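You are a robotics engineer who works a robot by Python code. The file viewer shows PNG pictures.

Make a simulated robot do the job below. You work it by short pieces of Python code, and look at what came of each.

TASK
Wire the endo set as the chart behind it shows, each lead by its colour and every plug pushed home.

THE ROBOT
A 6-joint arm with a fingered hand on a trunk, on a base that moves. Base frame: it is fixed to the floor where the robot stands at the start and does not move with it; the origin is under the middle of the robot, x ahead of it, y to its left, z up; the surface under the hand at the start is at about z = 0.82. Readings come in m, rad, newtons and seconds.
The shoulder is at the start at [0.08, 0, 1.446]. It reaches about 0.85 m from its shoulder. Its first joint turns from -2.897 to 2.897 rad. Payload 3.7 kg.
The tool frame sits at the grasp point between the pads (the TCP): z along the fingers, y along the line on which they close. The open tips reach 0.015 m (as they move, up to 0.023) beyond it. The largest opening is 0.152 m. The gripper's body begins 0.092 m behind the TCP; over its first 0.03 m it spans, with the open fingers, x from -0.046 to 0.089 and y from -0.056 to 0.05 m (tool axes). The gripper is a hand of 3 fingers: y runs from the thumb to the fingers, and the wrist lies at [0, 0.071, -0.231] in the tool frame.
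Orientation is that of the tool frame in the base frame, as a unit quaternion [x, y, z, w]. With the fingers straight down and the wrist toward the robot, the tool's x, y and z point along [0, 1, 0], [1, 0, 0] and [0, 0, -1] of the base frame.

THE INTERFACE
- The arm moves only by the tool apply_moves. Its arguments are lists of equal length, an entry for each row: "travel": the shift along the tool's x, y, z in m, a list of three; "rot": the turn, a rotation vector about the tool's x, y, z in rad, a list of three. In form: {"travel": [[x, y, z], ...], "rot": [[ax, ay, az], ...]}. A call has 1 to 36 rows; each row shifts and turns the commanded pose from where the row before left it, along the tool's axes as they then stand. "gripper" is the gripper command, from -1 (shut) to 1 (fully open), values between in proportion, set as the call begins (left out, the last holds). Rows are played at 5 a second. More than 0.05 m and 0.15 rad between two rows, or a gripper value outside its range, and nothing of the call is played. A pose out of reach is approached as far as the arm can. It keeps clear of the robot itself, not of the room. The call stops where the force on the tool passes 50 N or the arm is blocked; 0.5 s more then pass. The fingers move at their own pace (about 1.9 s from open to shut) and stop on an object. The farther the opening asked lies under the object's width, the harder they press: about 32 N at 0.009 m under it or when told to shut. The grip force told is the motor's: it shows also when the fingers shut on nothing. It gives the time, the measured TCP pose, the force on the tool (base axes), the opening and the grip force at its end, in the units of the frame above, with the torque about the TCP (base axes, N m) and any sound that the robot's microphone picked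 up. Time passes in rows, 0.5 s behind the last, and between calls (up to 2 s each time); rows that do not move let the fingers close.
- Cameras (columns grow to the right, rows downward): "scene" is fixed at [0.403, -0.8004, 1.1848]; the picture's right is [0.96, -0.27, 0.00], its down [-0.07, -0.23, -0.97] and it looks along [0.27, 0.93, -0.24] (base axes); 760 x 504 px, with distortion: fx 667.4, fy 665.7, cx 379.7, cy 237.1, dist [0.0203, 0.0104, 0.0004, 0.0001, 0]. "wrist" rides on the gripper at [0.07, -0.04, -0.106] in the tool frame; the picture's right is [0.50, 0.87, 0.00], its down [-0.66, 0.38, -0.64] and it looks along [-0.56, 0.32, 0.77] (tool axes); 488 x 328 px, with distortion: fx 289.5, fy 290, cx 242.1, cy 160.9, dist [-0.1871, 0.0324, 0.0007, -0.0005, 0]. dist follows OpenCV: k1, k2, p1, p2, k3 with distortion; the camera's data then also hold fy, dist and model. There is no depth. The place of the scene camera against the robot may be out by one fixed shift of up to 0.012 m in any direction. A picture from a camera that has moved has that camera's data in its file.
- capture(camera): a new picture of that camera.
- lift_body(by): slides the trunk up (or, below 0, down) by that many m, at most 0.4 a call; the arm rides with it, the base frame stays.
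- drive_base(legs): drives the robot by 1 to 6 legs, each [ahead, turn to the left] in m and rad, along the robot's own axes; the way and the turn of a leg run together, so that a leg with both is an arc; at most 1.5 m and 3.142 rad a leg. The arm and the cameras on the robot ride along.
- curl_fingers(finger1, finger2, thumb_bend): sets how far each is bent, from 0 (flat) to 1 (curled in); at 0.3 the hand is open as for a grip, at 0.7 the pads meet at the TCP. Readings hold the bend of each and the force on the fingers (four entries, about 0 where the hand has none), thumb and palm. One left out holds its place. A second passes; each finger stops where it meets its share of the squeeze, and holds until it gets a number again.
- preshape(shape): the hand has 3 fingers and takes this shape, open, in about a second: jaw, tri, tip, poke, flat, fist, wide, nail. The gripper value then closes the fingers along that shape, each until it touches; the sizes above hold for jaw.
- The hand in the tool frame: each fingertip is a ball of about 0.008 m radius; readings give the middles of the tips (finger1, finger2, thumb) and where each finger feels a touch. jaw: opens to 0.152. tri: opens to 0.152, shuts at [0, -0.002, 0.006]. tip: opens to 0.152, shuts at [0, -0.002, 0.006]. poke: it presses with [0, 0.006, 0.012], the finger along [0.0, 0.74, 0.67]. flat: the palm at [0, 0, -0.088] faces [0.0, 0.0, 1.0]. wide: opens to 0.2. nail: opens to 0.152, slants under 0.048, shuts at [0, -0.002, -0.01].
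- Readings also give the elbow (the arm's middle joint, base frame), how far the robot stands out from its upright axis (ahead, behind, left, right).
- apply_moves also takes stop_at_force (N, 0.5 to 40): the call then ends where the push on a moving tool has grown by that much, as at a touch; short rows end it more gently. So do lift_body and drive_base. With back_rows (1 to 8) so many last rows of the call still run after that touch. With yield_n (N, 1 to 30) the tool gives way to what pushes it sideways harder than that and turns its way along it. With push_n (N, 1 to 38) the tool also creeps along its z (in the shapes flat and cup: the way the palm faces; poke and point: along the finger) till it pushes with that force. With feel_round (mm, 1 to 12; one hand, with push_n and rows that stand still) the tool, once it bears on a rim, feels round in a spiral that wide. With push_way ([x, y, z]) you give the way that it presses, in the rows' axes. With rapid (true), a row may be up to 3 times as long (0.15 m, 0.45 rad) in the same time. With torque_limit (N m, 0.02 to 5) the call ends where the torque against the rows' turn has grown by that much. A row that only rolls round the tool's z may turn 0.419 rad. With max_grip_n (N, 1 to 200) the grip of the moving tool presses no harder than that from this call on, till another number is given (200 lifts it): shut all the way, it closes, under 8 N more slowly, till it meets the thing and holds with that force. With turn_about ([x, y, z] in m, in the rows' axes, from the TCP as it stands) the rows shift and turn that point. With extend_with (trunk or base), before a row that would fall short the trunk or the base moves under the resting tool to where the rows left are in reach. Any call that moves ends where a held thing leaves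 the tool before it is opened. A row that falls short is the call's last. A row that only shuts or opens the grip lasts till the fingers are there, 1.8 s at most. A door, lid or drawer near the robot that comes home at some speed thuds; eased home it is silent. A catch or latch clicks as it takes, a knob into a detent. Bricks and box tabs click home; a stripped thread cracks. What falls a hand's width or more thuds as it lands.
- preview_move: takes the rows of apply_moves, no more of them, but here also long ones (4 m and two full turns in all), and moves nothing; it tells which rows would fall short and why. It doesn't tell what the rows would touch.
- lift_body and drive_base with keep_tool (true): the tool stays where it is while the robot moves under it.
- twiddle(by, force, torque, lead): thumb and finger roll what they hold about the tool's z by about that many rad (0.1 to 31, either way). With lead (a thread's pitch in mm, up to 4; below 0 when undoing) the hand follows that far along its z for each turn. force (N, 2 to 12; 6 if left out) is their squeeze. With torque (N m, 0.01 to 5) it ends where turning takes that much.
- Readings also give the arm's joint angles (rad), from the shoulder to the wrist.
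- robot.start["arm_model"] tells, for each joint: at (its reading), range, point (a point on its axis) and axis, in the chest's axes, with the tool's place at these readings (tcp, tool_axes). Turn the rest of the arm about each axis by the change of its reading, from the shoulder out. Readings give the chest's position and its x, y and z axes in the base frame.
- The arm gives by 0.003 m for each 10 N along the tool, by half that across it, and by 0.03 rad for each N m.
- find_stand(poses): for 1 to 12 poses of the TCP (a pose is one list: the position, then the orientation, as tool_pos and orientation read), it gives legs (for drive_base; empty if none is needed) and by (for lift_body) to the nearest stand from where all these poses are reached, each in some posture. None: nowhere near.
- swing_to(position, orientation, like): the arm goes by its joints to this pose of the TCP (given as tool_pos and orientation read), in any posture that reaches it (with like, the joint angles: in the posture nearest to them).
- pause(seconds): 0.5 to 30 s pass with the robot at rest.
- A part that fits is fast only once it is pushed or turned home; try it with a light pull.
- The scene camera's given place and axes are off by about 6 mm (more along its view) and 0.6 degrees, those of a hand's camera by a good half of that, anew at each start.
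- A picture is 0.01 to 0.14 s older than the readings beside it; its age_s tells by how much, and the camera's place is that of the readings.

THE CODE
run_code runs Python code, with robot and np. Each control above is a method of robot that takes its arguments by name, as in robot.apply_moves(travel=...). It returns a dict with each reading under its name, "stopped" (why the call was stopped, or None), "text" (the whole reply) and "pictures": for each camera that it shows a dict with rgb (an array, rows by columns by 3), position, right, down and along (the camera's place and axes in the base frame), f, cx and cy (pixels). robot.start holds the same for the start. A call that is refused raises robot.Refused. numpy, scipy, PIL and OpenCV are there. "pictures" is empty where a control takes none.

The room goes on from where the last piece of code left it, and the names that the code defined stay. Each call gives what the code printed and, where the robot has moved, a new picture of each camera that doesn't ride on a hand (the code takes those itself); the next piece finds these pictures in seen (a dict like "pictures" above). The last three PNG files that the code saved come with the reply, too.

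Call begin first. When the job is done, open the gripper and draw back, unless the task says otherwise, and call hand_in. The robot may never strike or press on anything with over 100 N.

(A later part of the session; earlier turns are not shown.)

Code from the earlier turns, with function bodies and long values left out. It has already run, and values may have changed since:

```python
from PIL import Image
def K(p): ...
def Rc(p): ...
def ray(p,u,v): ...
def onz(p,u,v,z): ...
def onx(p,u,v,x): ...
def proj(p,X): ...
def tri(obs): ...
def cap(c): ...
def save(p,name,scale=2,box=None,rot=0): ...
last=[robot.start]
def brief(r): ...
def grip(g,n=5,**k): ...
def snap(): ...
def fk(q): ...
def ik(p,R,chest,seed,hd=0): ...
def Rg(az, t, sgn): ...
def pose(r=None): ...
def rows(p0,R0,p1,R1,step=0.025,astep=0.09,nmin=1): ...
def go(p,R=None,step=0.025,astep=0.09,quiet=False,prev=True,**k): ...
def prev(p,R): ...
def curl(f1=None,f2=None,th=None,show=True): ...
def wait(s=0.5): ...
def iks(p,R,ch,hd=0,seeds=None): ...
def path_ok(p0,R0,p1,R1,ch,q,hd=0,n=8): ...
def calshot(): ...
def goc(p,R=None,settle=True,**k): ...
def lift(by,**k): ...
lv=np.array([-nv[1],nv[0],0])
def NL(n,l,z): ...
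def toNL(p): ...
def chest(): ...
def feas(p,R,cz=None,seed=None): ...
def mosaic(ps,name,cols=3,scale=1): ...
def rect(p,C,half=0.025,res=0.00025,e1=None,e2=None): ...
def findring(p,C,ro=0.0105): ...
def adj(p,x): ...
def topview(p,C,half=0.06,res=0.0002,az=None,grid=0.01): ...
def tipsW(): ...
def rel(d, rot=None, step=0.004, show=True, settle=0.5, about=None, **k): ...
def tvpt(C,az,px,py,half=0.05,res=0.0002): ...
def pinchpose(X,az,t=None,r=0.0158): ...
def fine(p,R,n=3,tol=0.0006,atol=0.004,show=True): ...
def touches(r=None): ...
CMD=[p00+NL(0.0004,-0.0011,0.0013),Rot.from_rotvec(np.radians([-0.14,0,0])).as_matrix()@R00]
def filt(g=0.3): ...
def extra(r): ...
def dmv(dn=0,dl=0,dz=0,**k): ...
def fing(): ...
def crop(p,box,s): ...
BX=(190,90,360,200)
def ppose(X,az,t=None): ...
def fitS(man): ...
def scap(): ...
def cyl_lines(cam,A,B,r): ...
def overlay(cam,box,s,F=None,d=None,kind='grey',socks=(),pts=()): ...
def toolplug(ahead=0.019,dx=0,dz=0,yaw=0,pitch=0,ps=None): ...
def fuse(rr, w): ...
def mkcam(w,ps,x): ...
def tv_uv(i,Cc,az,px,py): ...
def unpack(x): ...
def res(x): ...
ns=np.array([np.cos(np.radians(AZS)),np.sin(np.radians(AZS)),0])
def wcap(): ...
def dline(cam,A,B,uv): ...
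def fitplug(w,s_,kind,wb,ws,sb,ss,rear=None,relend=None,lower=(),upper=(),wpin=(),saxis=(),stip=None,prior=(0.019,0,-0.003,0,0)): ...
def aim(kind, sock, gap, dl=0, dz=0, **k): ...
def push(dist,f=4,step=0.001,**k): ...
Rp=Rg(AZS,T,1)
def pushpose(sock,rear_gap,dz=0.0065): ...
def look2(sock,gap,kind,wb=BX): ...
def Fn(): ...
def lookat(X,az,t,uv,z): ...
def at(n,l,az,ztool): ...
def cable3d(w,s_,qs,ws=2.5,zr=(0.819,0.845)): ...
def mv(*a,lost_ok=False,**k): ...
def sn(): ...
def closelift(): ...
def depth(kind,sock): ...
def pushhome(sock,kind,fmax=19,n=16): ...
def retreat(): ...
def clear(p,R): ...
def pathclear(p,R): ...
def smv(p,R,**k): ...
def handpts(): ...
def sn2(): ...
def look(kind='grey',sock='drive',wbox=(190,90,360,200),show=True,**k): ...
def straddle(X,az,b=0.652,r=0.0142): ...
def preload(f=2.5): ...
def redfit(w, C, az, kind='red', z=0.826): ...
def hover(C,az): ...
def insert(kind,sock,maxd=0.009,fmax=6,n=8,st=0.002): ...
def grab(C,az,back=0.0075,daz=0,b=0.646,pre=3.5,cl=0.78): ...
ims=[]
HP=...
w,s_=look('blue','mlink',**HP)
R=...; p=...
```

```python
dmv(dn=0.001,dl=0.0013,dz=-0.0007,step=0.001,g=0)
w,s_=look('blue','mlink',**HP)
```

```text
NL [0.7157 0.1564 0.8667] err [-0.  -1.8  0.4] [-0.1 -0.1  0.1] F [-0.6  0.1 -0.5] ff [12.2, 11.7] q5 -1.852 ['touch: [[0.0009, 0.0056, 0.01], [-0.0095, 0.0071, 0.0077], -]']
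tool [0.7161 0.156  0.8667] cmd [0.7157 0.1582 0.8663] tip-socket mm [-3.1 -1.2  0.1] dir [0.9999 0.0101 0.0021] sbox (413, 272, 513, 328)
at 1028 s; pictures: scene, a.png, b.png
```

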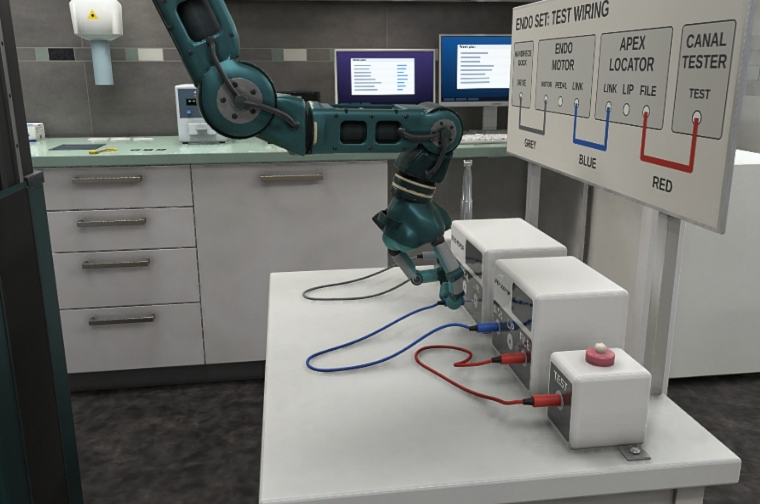

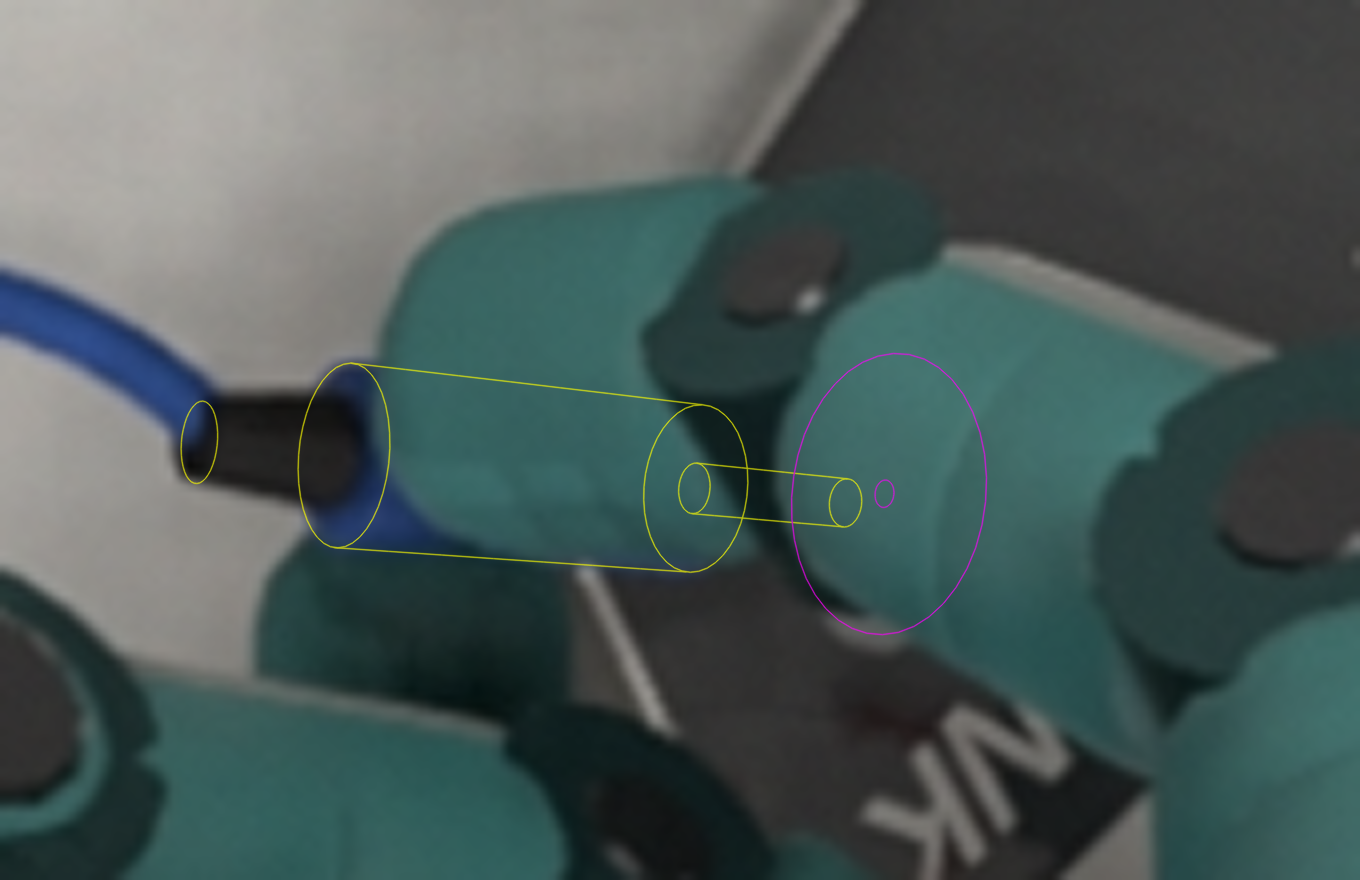

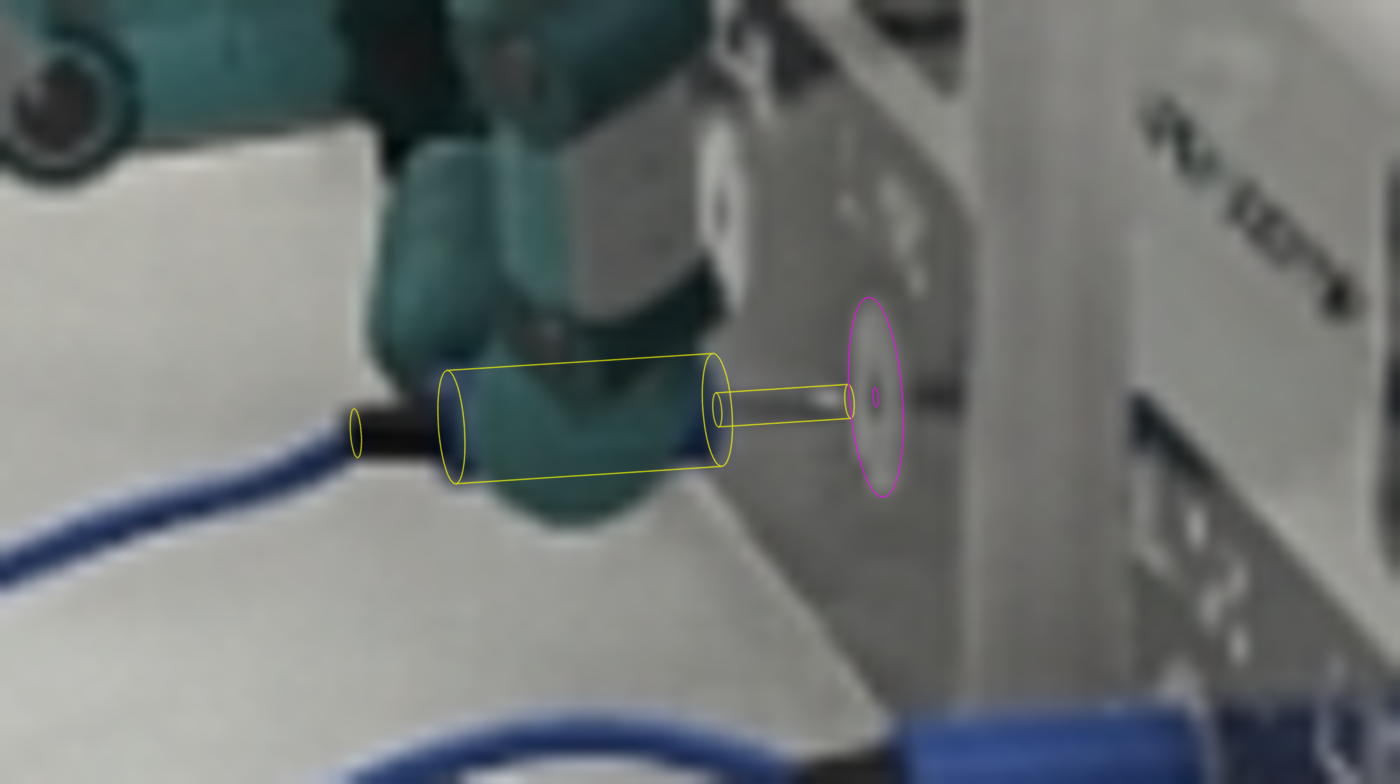

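```python
insert('blue','mlink',maxd=0.0095,fmax=5.8,n=10)
w,s_=look('blue','mlink',**HP)
```

```text
depth -2.7 F [ 0.4  0.3 -0.1] ff [12.1, 11.6] ['touch: [[0.0006, 0.0061, 0.0103], [-0.0089, 0.0073, 0.008], -]'] []
depth 0.7 F [-0.4 -0.3  0. ] ff [12.1, 11.7] ['touch: [[0.0007, 0.0063, 0.0094], [-0.0093, 0.0071, 0.0083], -]'] []
depth 2.7 F [-0.3 -0.5 -0.1] ff [11.8, 12.0] ['touch: [[0.0011, 0.006, 0.0103], [-0.0104, 0.0073, 0.0075], -]'] []
depth 3.4 F [-1. -1.  0.] ff [12.0, 12.6] ['touch: [[0.001, 0.0056, 0.0103], [-0.0097, 0.008, 0.0077], -]'] []
depth 5.1 F [-2.5 -0.6 -0.2] ff [12.6, 12.9] ['touch: [[0.0007, 0.006, 0.0103], [-0.0107, 0.0083, 0.0076], -]'] []
depth 5.4 F [-4.  -0.8  0.1] ff [13.0, 13.2] ['touch: [[0.0004, 0.0054, 0.0103], [-0.0097, 0.0082, 0.0073], -]'] []
depth 8.3 F [-3.6 -0.6  0.2] ff [12.8, 13.4] ['touch: [[0.0002, 0.0066, 0.0096], [-0.01, 0.0083, 0.0077], -]'] []
depth 8.2 F [-5.3 -0.9 -0.1] ff [13.6, 14.1] ['touch: [[0.0013, 0.0052, 0.0103], [-0.01, 0.0082, 0.0078], -]'] []
depth 8.7 F [-6.5 -0.9 -0.5] ff [14.3, 14.9] ['touch: [[0.0012, 0.0056, 0.0102], [-0.0099, 0.0079, 0.008], -]'] []
tool [0.7279 0.1581 0.8675] cmd [0.7337 0.1584 0.8663] tip-socket mm [8.7 0.9 0.7] dir [ 0.9999  0.0097 -0.0048] sbox (421, 271, 521, 327)
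at 1041 s; pictures: scene, a.png, b.png
```

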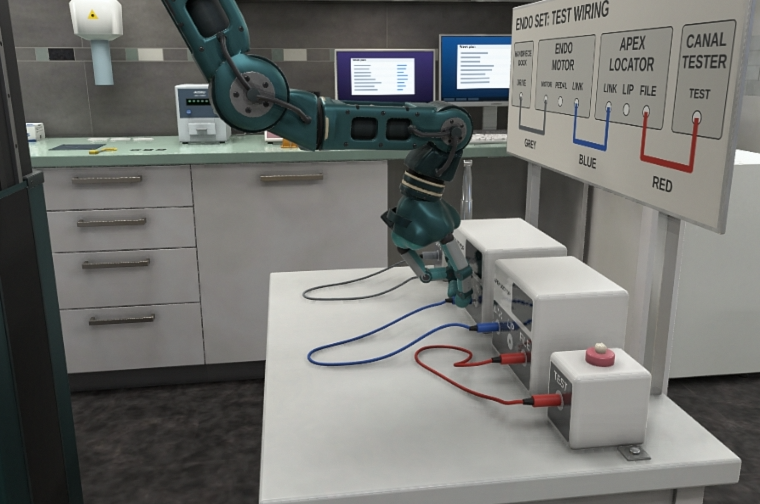

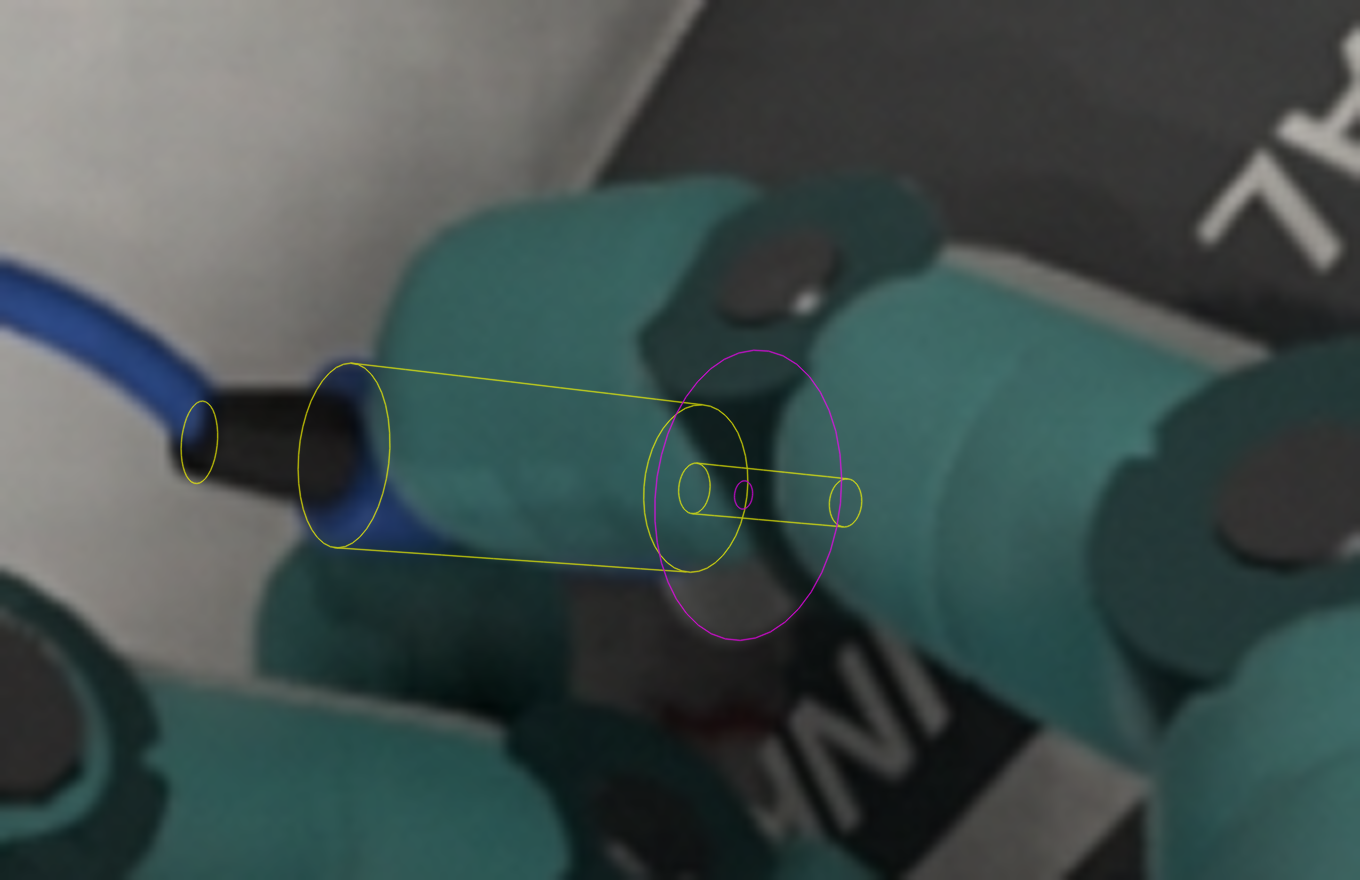

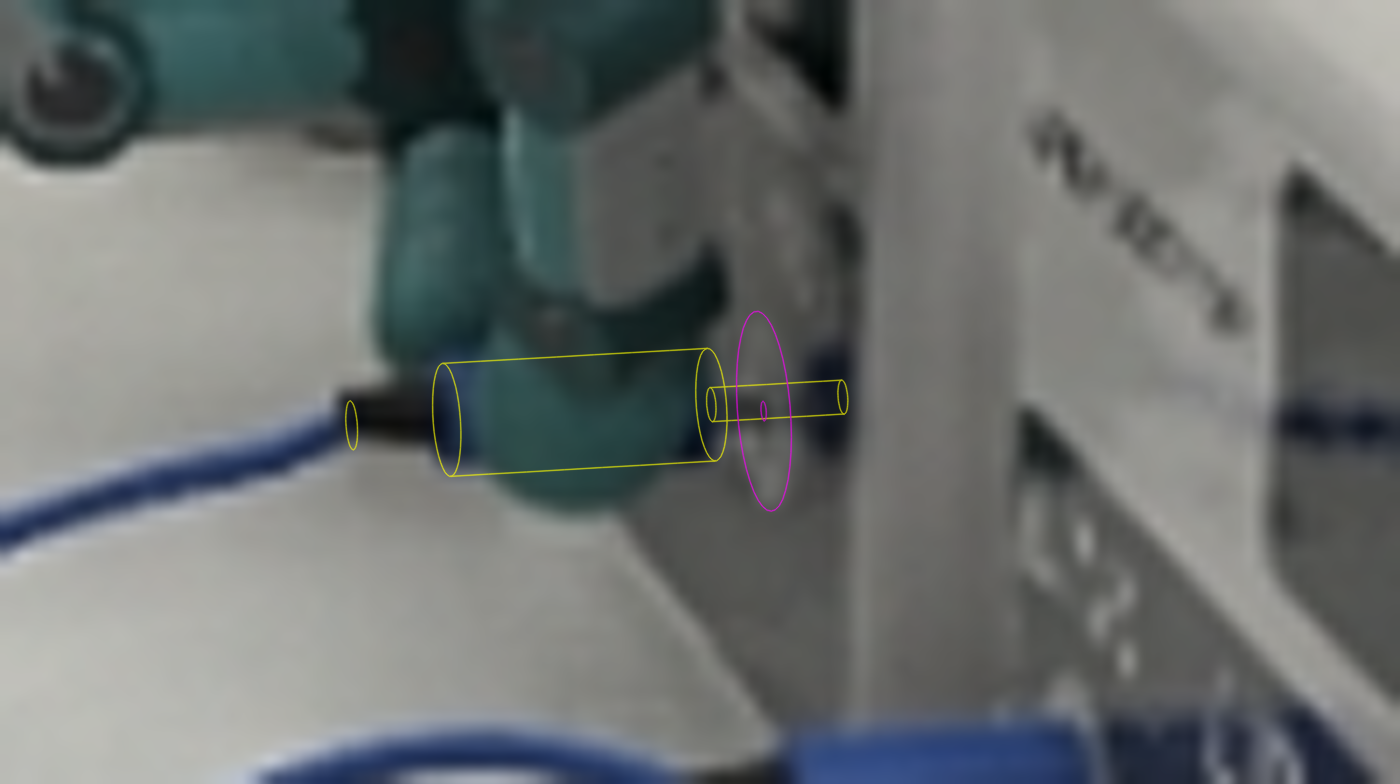

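```python
mv(CMD[0]-ns*0.004,step=0.002,g=0,check=False); fing()
curl(0.682,0.63); wait(0.5); fing()
mv(CMD[0]-ns*0.008,step=0.003,g=0,check=False,lost_ok=True)
curl(0.642,0.63,show=False)
mv(pushpose('mlink',0.028+0.0055+0.0005,0.0036)+lv*0.0005,Rp,step=0.002,stop_at_force=2,lost_ok=True)
curl(0.642,0.642,show=False)
b=look2('mlink',0.0055,'blue')
Image.fromarray(b).save('a.png')
```

```text
NL [0.728  0.1599 0.8678] err [-1.7  1.6  1.5] [-0.2  0.1  0. ] F [-3.2 -1.4  0.4] ff [12.7, 14.0] q5 -1.833 ['touch: [[0.0009, 0.0063, 0.0102], [-0.0103, 0.0074, 0.0078], -]']
tips [[0.0059, 0.003, 0.0008], [-0.0148, 0.0096, 0.0061]] ['touch: [[0.0005, 0.0059, 0.0106], [-0.0101, 0.007, 0.0082], -]'] ff [12.7, 14.0, 0.0] bend [0.72, 0.65, 1.0]
curl [0.68, 0.63, 1.0] [[0.0113, 0.0055, 0.0063], [-0.019, 0.0108, 0.0064], [-0.0001, 0.029, -0.0403]] [0.0, 0.1, 0.1, 0.0, 0.1, 0.0] F [0.7, 0.2, -0.3] None
tips [[0.0113, 0.0055, 0.0063], [-0.019, 0.0108, 0.0064]] [] ff [0.1, 0.1, 0.0] bend [0.68, 0.63, 0.99]
NL [0.7228 0.1578 0.8662] err [ 1.  -0.5 -0.1] [-0.1 -0.1  0.1] F [ 0.4 -0.2  0.4] ff [0.0, 0.0] q5 -1.845 []
NL [0.712  0.1528 0.8641] err [0.  1.4 2.1] [-0.1  0.3  0. ] F [-0.3 -0.1 -0.2] ff [0.0, 0.0] q5 -1.85 []
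at 1050 s; pictures: scene, a.png
```

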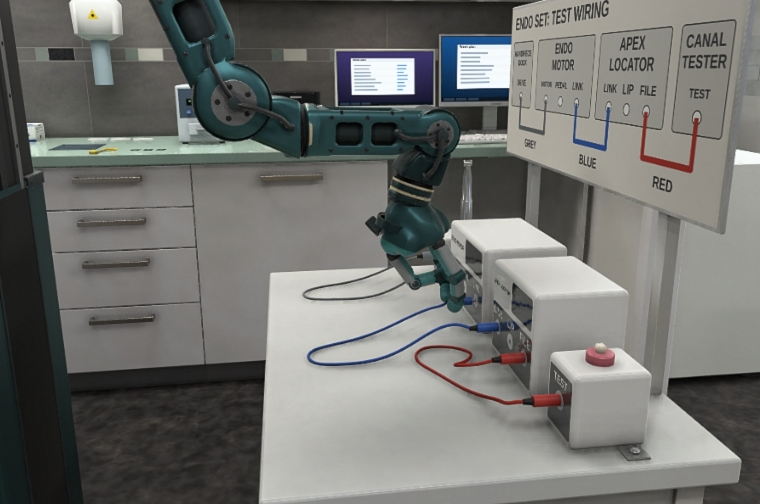

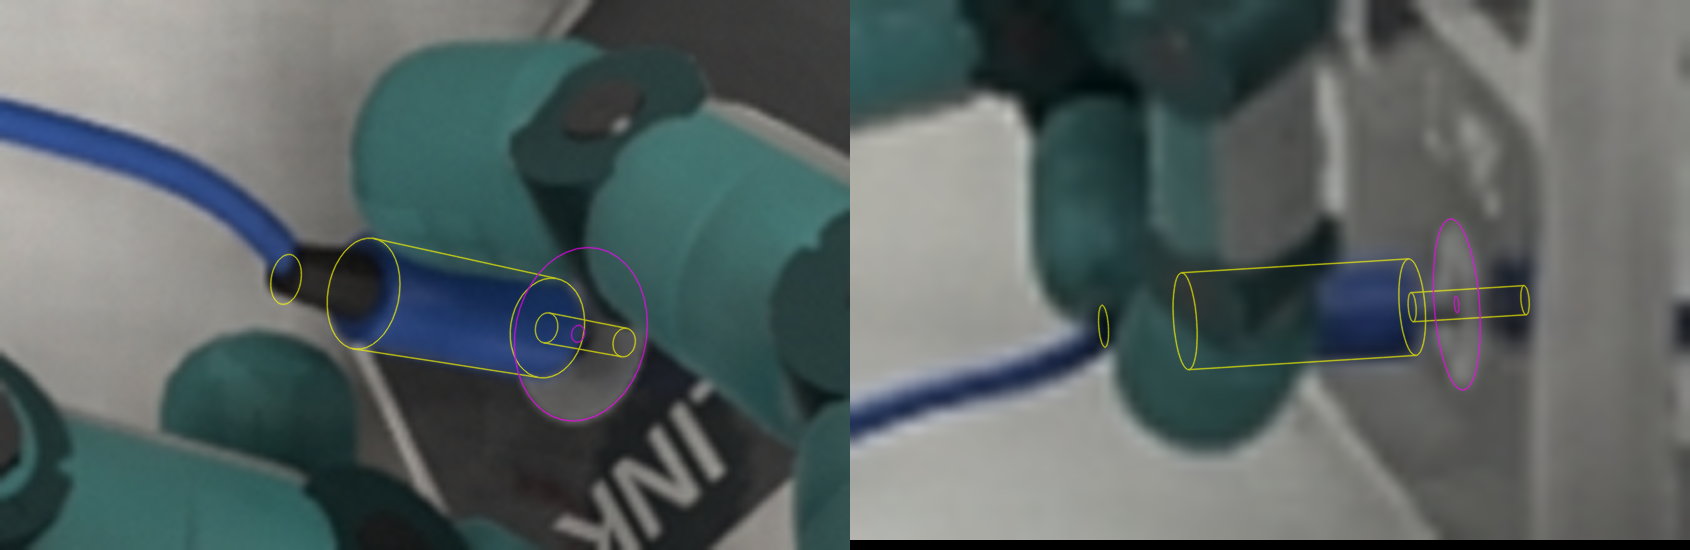

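```python
dmv(dn=-0.0017,dz=-0.0008,dl=-0.0003,step=0.001,g=0,lost_ok=True)
a=look2('mlink',0.0055,'blue')
curl(0.72,0.72); wait(0.6); fing(); print(last[0]['mean force'])
b=look2('mlink',0.0055,'blue')
Image.fromarray(np.vstack([a,b])).save('a.png')
```

```text
NL [0.7093 0.1525 0.8623] err [-1.1  1.   0.5] [-0.1  0.2  0. ] F [ 0.2 -0.   0.1] ff [0.0, 0.0] q5 -1.852 []
curl [0.69, 0.69, 1.0] [[0.0085, 0.0044, 0.0071], [-0.0079, 0.0049, 0.0074], [-0.0001, 0.0291, -0.0414]] [10.0, 11.4, 0.0, 0.0, 0.0, 0.1] F [0.6, 0.0, 2.3] None
tips [[0.0085, 0.0044, 0.0071], [-0.0079, 0.0049, 0.0074]] ['touch: [[0.0034, 0.0056, 0.0093], [-0.0028, 0.0043, 0.0087], -]'] ff [10.0, 11.5, 0.0] bend [0.69, 0.69, 1.0]
[1.26, -0.24, 1.26]
at 1053 s; pictures: scene, a.png
```

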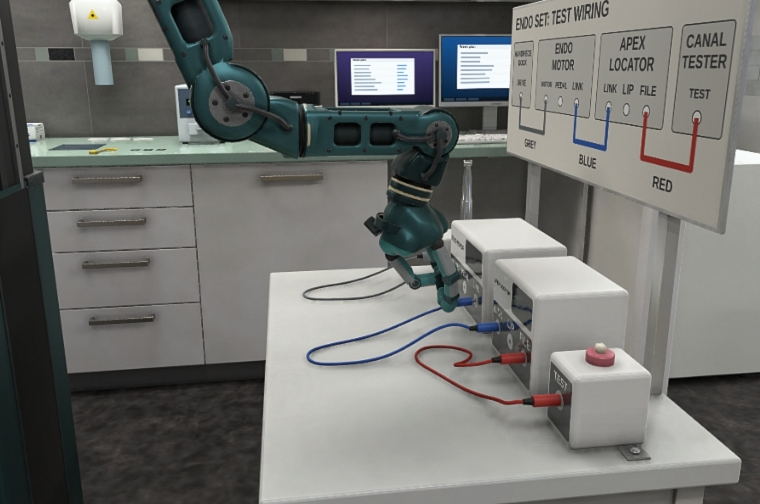

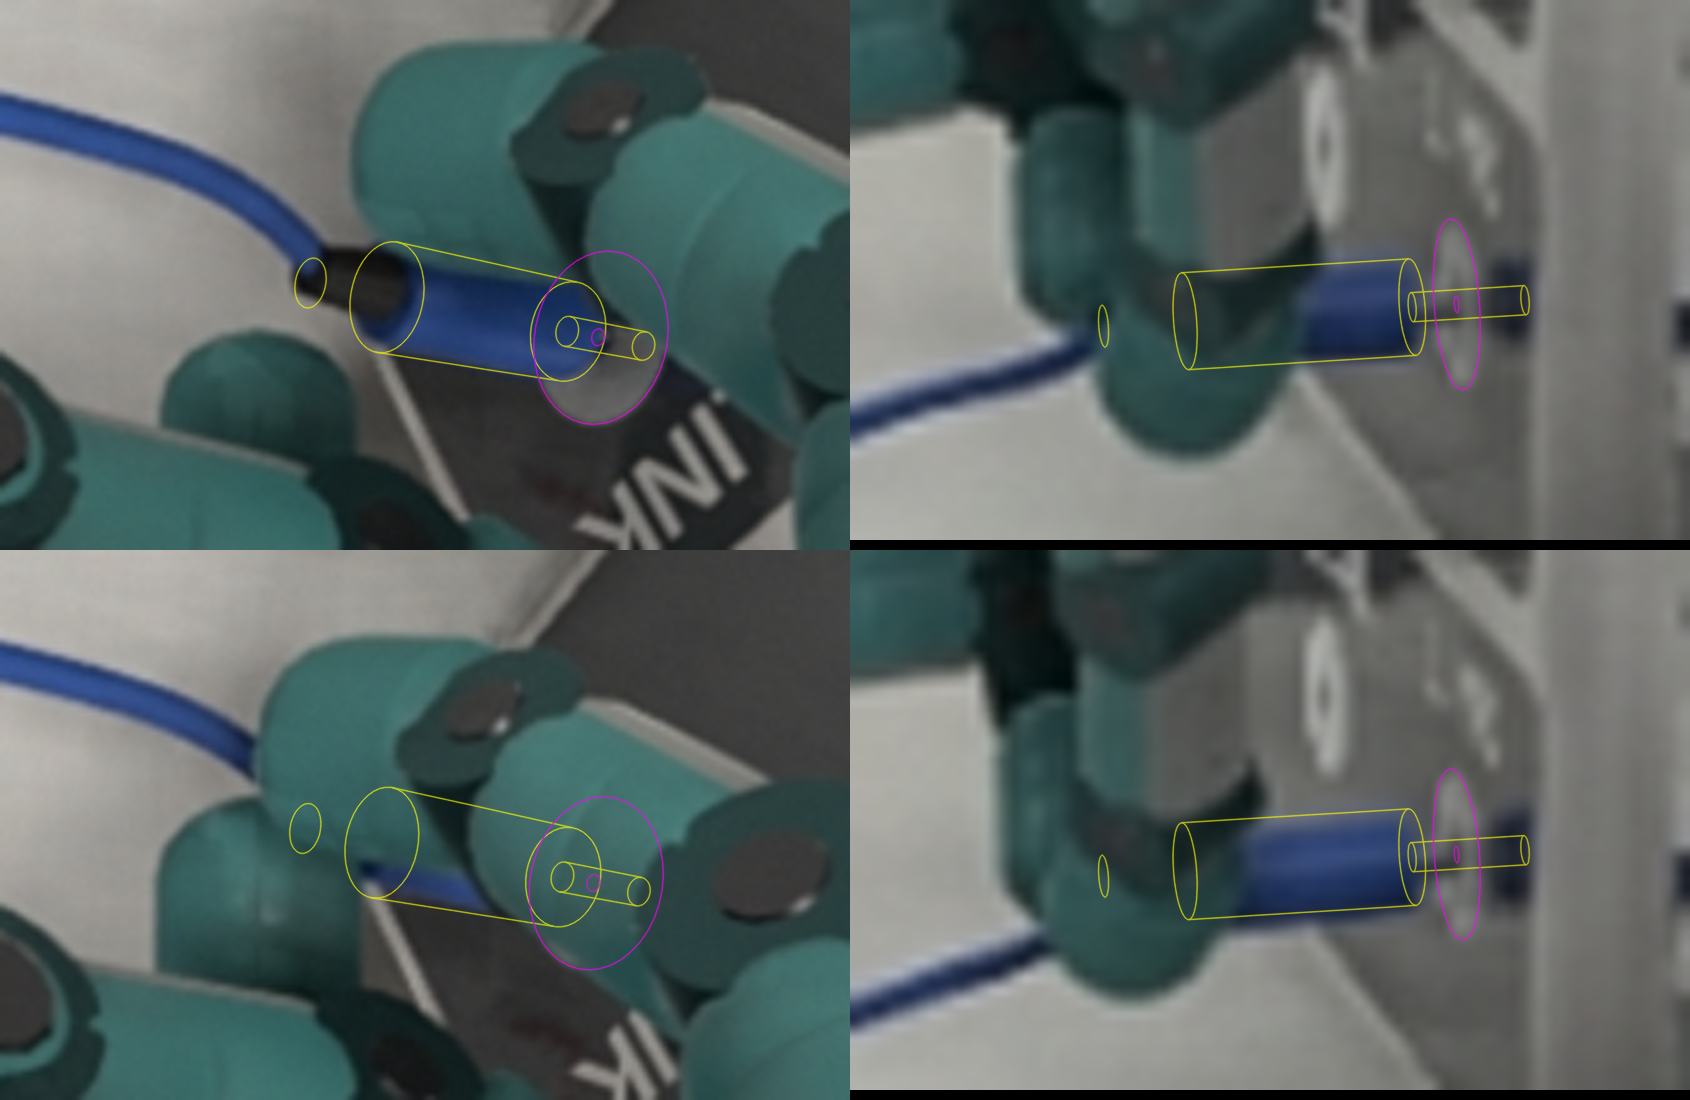

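```python
pushhome('mlink','blue',fmax=17)
Image.fromarray(look2('mlink',0.0,'blue')).save('a.png')
```

```text
NL [0.71   0.1524 0.8623] err [-2.3  0.9  0.5] [-0.1  0.2  0. ] F [-0.7 -0.   2.2] ff [10.9, 12.2] q5 -1.848 ['touch: [[0.0026, 0.0049, 0.0079], [-0.0036, 0.0052, 0.0085], -]']
NL [0.7112 0.1512 0.8642] err [-3.2 -0.3  2.4] [-0.2  0.3  0.1] F [-4.9 -0.3  1.8] ff [12.1, 13.8] q5 -1.85 ['touch: [[0.0032, 0.0044, 0.0079], [-0.003, 0.0057, 0.009], -]']
NL [0.7133 0.1515 0.8623] err [-3.  -0.1  0.5] [-0.1  0.5  0.1] F [-6.1  0.1  0.4] ff [12.5, 13.7] q5 -1.847 ['touch: [[0.0022, 0.0047, 0.0079], [-0.0033, 0.0059, 0.0073], -]']
NL [0.7136 0.1515 0.8621] err [-4.7 -0.   0.3] [-0.1  0.5  0.2] F [-7.7 -0.2  1. ] ff [13.1, 14.2] q5 -1.847 ['touch: [[0.0033, 0.0035, 0.0074], [-0.0035, 0.0043, 0.0071], -]']
NL [0.7138 0.1513 0.864 ] err [-6.6 -0.2  2.2] [0.  0.6 0.2] F [-8.8  0.3  0.5] ff [12.8, 14.0] q5 -1.85 ['touch: [[0.0026, 0.0035, 0.0068], [-0.0032, 0.0043, 0.0071], -]']
NL [0.7141 0.1517 0.8633] err [-8.2  0.1  1.5] [-0.   0.7  0. ] F [-11.1  -0.2   1.3] ff [13.4, 14.8] q5 -1.85 ['touch: [[0.0019, 0.0036, 0.0074], [-0.0032, 0.0038, 0.0072], -]']
NL [0.7155 0.1517 0.8628] err [-8.8  0.1  1. ] [0.1 0.8 0. ] F [-13.5  -0.9   1.7] ff [13.6, 17.1] q5 -1.848 ['touch: [[0.0012, 0.0042, 0.0071], [-0.0028, 0.0034, 0.0084], -]']
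NL [0.7156 0.1517 0.8631] err [-10.7   0.1   1.3] [-0.1  1.   0.1] F [-14.2  -0.2   1.2] ff [14.0, 17.9] q5 -1.85 ['touch: [[0.0021, 0.0037, 0.0068], [-0.0032, 0.0037, 0.0079], -]']
NL [0.7163 0.1511 0.8652] err [-12.   -0.6   3.4] [-0.   1.   0.2] F [-17.5  -0.1   6.6] ff [23.4, 22.6] q5 -1.855 ['touch: [[0.0024, 0.0049, 0.0122], [-0.0024, 0.0037, 0.0102], -]']
snap False n past lim -0.009803022895712
at 1066 s; pictures: scene, a.png
```

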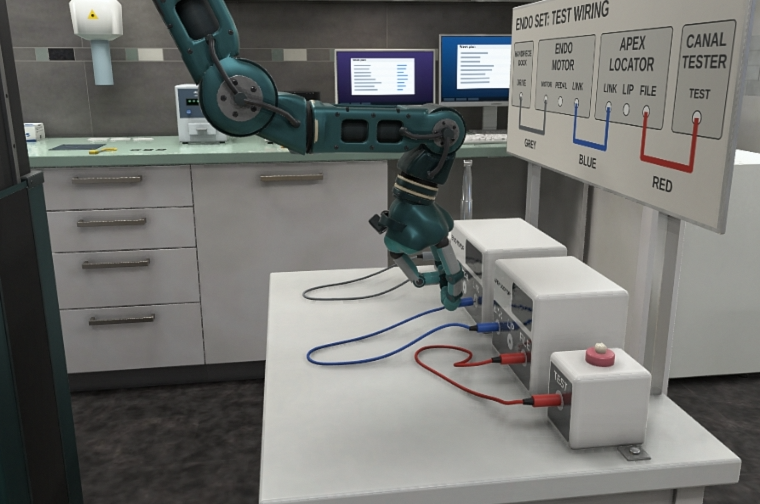

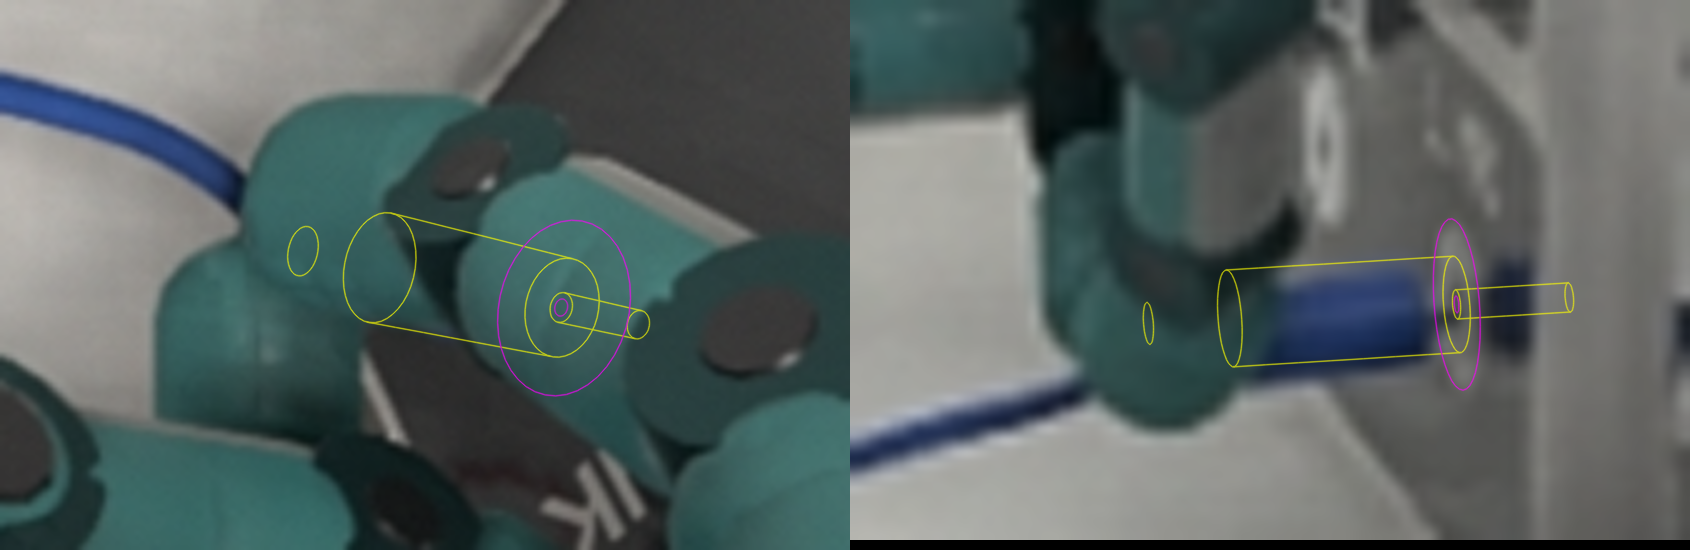

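```python
mv(CMD[0]-ns*0.007,step=0.003,g=0,check=False,lost_ok=True); fing()
back=(CMD[0]-pose()[0])@ns-0.0015
mv(CMD[0]-ns*back,step=0.003,g=0,check=False,lost_ok=True); fing()
curl(0.642,0.642); wait(0.5); filt(0.7); fing()
print(toNL(CMD[0]))
Image.fromarray(look2('mlink',0.005,'blue')).save('a.png')
```

```text
NL [0.7159 0.1512 0.8654] err [-5.4 -0.4  3.6] [-0.2  0.5 -0. ] F [-7.5 -0.4  3.7] ff [18.7, 19.2] q5 -1.855 ['touch: [[0.0033, 0.0048, 0.0121], [-0.0031, 0.005, 0.011], -]']
tips [[0.0073, 0.0039, 0.0061], [-0.0074, 0.0037, 0.0061]] ['touch: [[0.0032, 0.0049, 0.0112], [-0.0029, 0.006, 0.0118], -]'] ff [18.7, 19.2, 0.0] bend [0.7, 0.7, 1.0]
NL [0.7147 0.1511 0.8656] err [-2.7 -0.5  3.8] [-0.1  0.1 -0. ] F [-1.5 -0.1  4.1] ff [16.5, 16.6] q5 -1.852 ['touch: [[0.0023, 0.0054, 0.0118], [-0.0027, 0.0038, 0.0103], -]']
tips [[0.0073, 0.0039, 0.0061], [-0.0074, 0.0037, 0.0061]] ['touch: [[0.0023, 0.0048, 0.012], [-0.0025, 0.0034, 0.0116], -]'] ff [16.5, 16.6, 0.0] bend [0.7, 0.7, 1.0]
curl [0.64, 0.64, 1.0] [[0.0166, 0.0099, 0.0056], [-0.0183, 0.0104, 0.0062], [-0.0005, 0.0308, -0.0414]] [0.0, 0.0, 0.1, 0.0, 0.0, 0.1] F [1.2, 0.4, -0.2] None
tips [[0.0166, 0.0099, 0.0056], [-0.0183, 0.0104, 0.0062]] [] ff [0.0, 0.1, 0.0] bend [0.64, 0.64, 0.99]
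[0.7157 0.151  0.8634]
at 1070 s; pictures: scene, a.png
```

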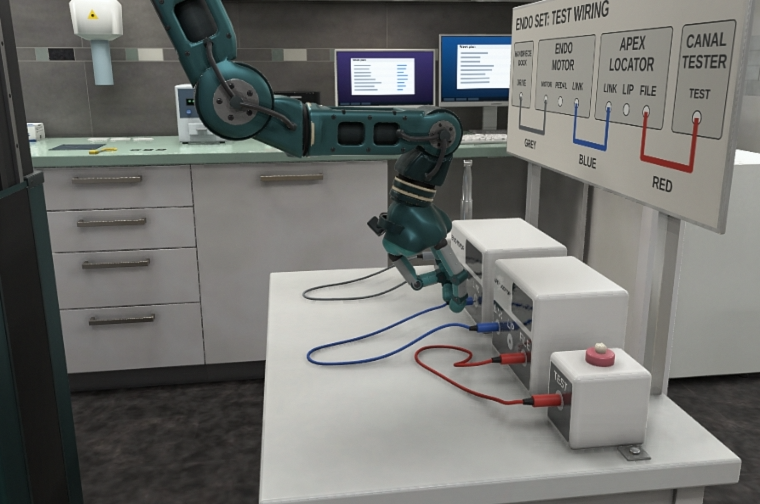

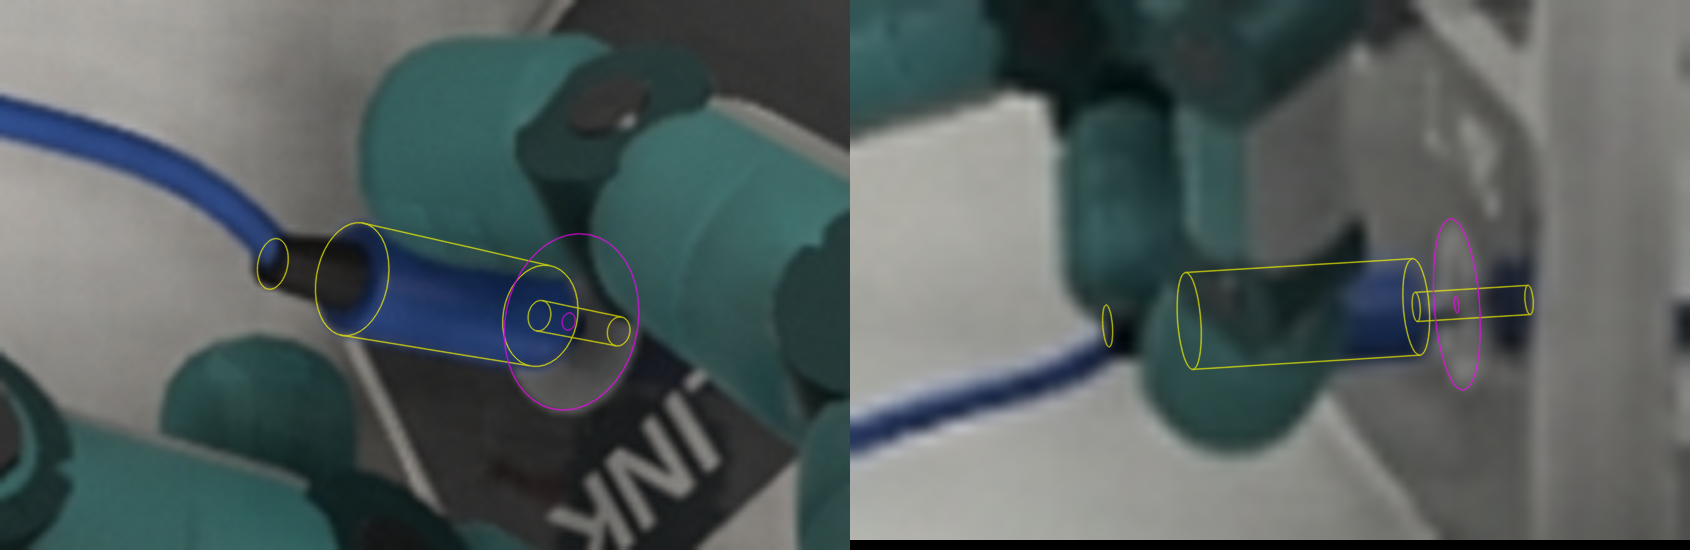

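```python
mv(NL(0.7105,0.1512,0.8602),step=0.002,g=0.3,lost_ok=True)
a=look2('mlink',0.005,'blue')
curl(0.72,0.72); wait(0.6); fing(); print(last[0]['mean force'])
b=look2('mlink',0.005,'blue')
Image.fromarray(np.vstack([a,b])).save('a.png')
```

```text
NL [0.7106 0.1518 0.8599] err [ 0.1  0.6 -0.3] [-0.   0.1  0. ] F [-0.1 -0.1 -0.4] ff [0.0, 0.0] q5 -1.838 []
curl [0.7, 0.69, 1.0] [[0.008, 0.005, 0.0048], [-0.0088, 0.0055, 0.0061], [-0.0001, 0.0298, -0.0415]] [8.7, 10.4, 0.1, 0.1, 0.0, 0.0] F [1.8, -0.3, 0.3] None
tips [[0.008, 0.005, 0.0048], [-0.0088, 0.0055, 0.0061]] ['touch: [[0.0018, 0.0063, 0.005], [-0.0027, 0.0062, 0.0044], -]'] ff [8.6, 10.4, 0.0] bend [0.7, 0.69, 1.0]
[2.07, -0.36, 0.29]
at 1073 s; pictures: scene, a.png
```

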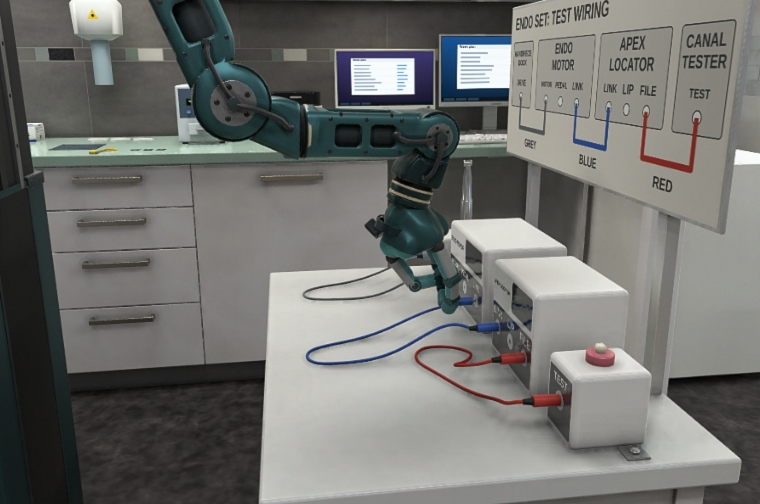

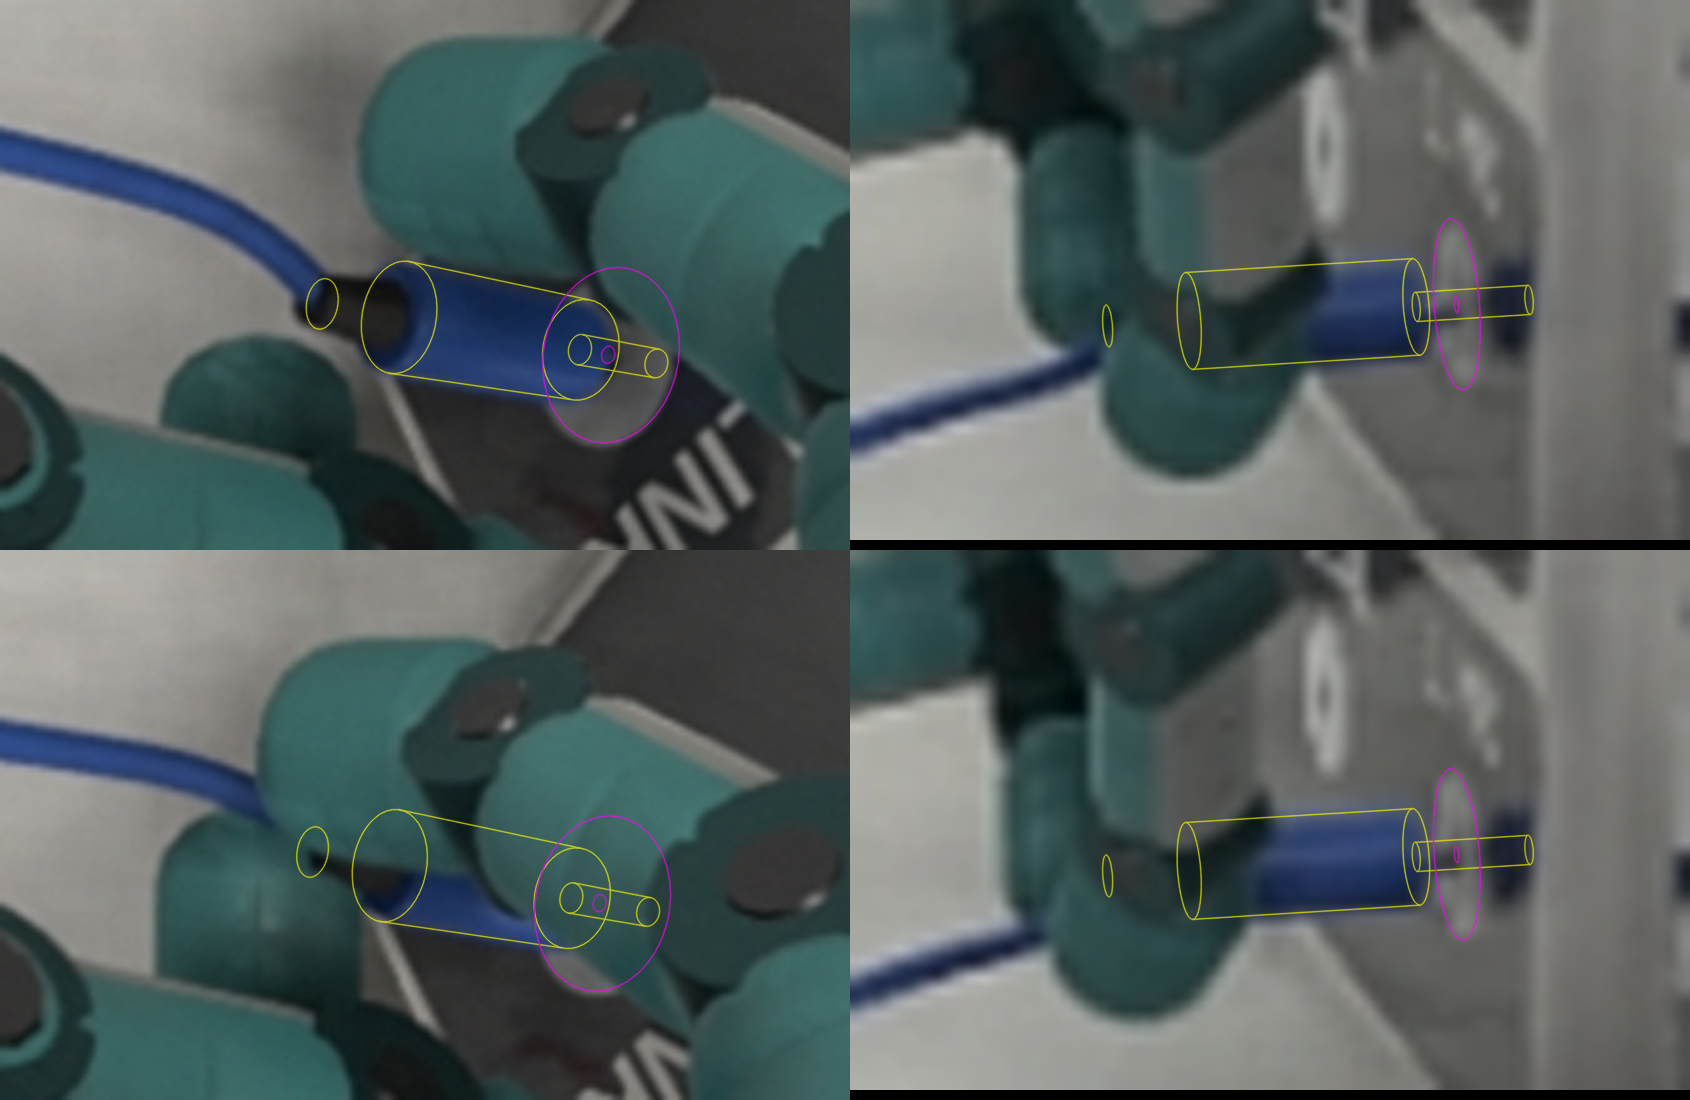

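```python
pushhome('mlink','blue',fmax=18)
Image.fromarray(look2('mlink',0.0,'blue')).save('a.png')
```

```text
NL [0.7099 0.1515 0.8603] err [-2.6  0.1  0.2] [0.1 0.1 0. ] F [-2.5 -0.3  0.5] ff [10.2, 11.4] q5 -1.836 ['touch: [[0.0022, 0.007, 0.006], [-0.0034, 0.006, 0.0045], -]']
NL [0.7114 0.1534 0.86  ] err [-3.2  2.  -0.1] [-0.   0.2  0. ] F [-4.6 -0.8  0.6] ff [10.1, 11.9] q5 -1.834 ['touch: [[0.0016, 0.0054, 0.0049], [-0.0025, 0.0067, 0.0049], -]']
NL [0.7121 0.1513 0.8601] err [-4.4 -0.1 -0. ] [0.  0.4 0. ] F [-6.9 -0.1  0.3] ff [10.7, 12.0] q5 -1.834 ['touch: [[0.0024, 0.0064, 0.0052], [-0.0027, 0.0058, 0.0044], -]']
NL [0.7125 0.1511 0.8602] err [-6.  -0.4  0.1] [0.1 0.5 0.1] F [-8.4  0.  -0.4] ff [11.6, 12.3] q5 -1.834 ['touch: [[0.0021, 0.0058, 0.0052], [-0.0035, 0.0059, 0.0045], -]']
NL [0.7136 0.1502 0.8593] err [-6.9 -1.3 -0.8] [0.1 0.5 0.1] F [-8.4 -0.4  0.4] ff [11.3, 12.1] q5 -1.833 ['touch: [[0.0025, 0.0052, 0.0038], [-0.003, 0.0068, 0.004], -]']
NL [0.7145 0.1519 0.8595] err [-8.   0.4 -0.6] [0.  0.5 0. ] F [-10.4  -0.8  -0.2] ff [11.5, 12.6] q5 -1.834 ['touch: [[0.0024, 0.006, 0.0035], [-0.0026, 0.0057, 0.0046], -]']
NL [0.7152 0.1529 0.8592] err [-9.4  1.4 -0.9] [-0.   0.8 -0.1] F [-12.5  -0.9   0. ] ff [11.6, 13.0] q5 -1.833 ['touch: [[0.0015, 0.0059, 0.0026], [-0.0034, 0.0058, 0.0045], -]']
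NL [0.7189 0.1519 0.8587] err [-7.6  0.4 -1.4] [0.  0.5 0. ] F [-9.6 -0.2  0.4] ff [9.0, 10.1] q5 -1.826 ['touch: [[0.0023, 0.0059, 0.0017], [-0.0034, 0.0058, 0.0031], -]', 'heard: snap']
NL [0.7192 0.1519 0.8586] err [-9.3  0.3 -1.5] [-0.   0.8 -0.1] F [-11.1  -0.1   0. ] ff [9.6, 10.0] q5 -1.826 ['touch: [[0.002, 0.0065, 0.0011], [-0.0029, 0.0054, 0.0021], -]']
NL [0.7208 0.1515 0.8588] err [-9.7 -0.1 -1.3] [0.  0.9 0.1] F [-13.4   1.3  -0.2] ff [9.9, 8.5] q5 -1.824 ['touch: [[0.0025, 0.0058, 0.0024], [-0.0034, 0.0061, 0.0017], -]']
NL [0.7211 0.1515 0.8587] err [-11.4  -0.1  -1.4] [-0.  1.  0.] F [-15.1   0.2  -0.5] ff [9.3, 8.4] q5 -1.822 ['touch: [[0.0024, 0.0064, 0.002], [-0.0032, 0.0066, 0.0019], -]']
NL [0.7211 0.151  0.8587] err [-13.5  -0.6  -1.4] [-0.   1.1 -0. ] F [-16.7  -0.5   0.5] ff [8.7, 8.7] q5 -1.822 ['touch: [[0.0019, 0.0057, 0.0028], [-0.0027, 0.0057, 0.0024], -]']
snap True n past lim -0.005052482869103758
at 1090 s; pictures: scene, a.png
```

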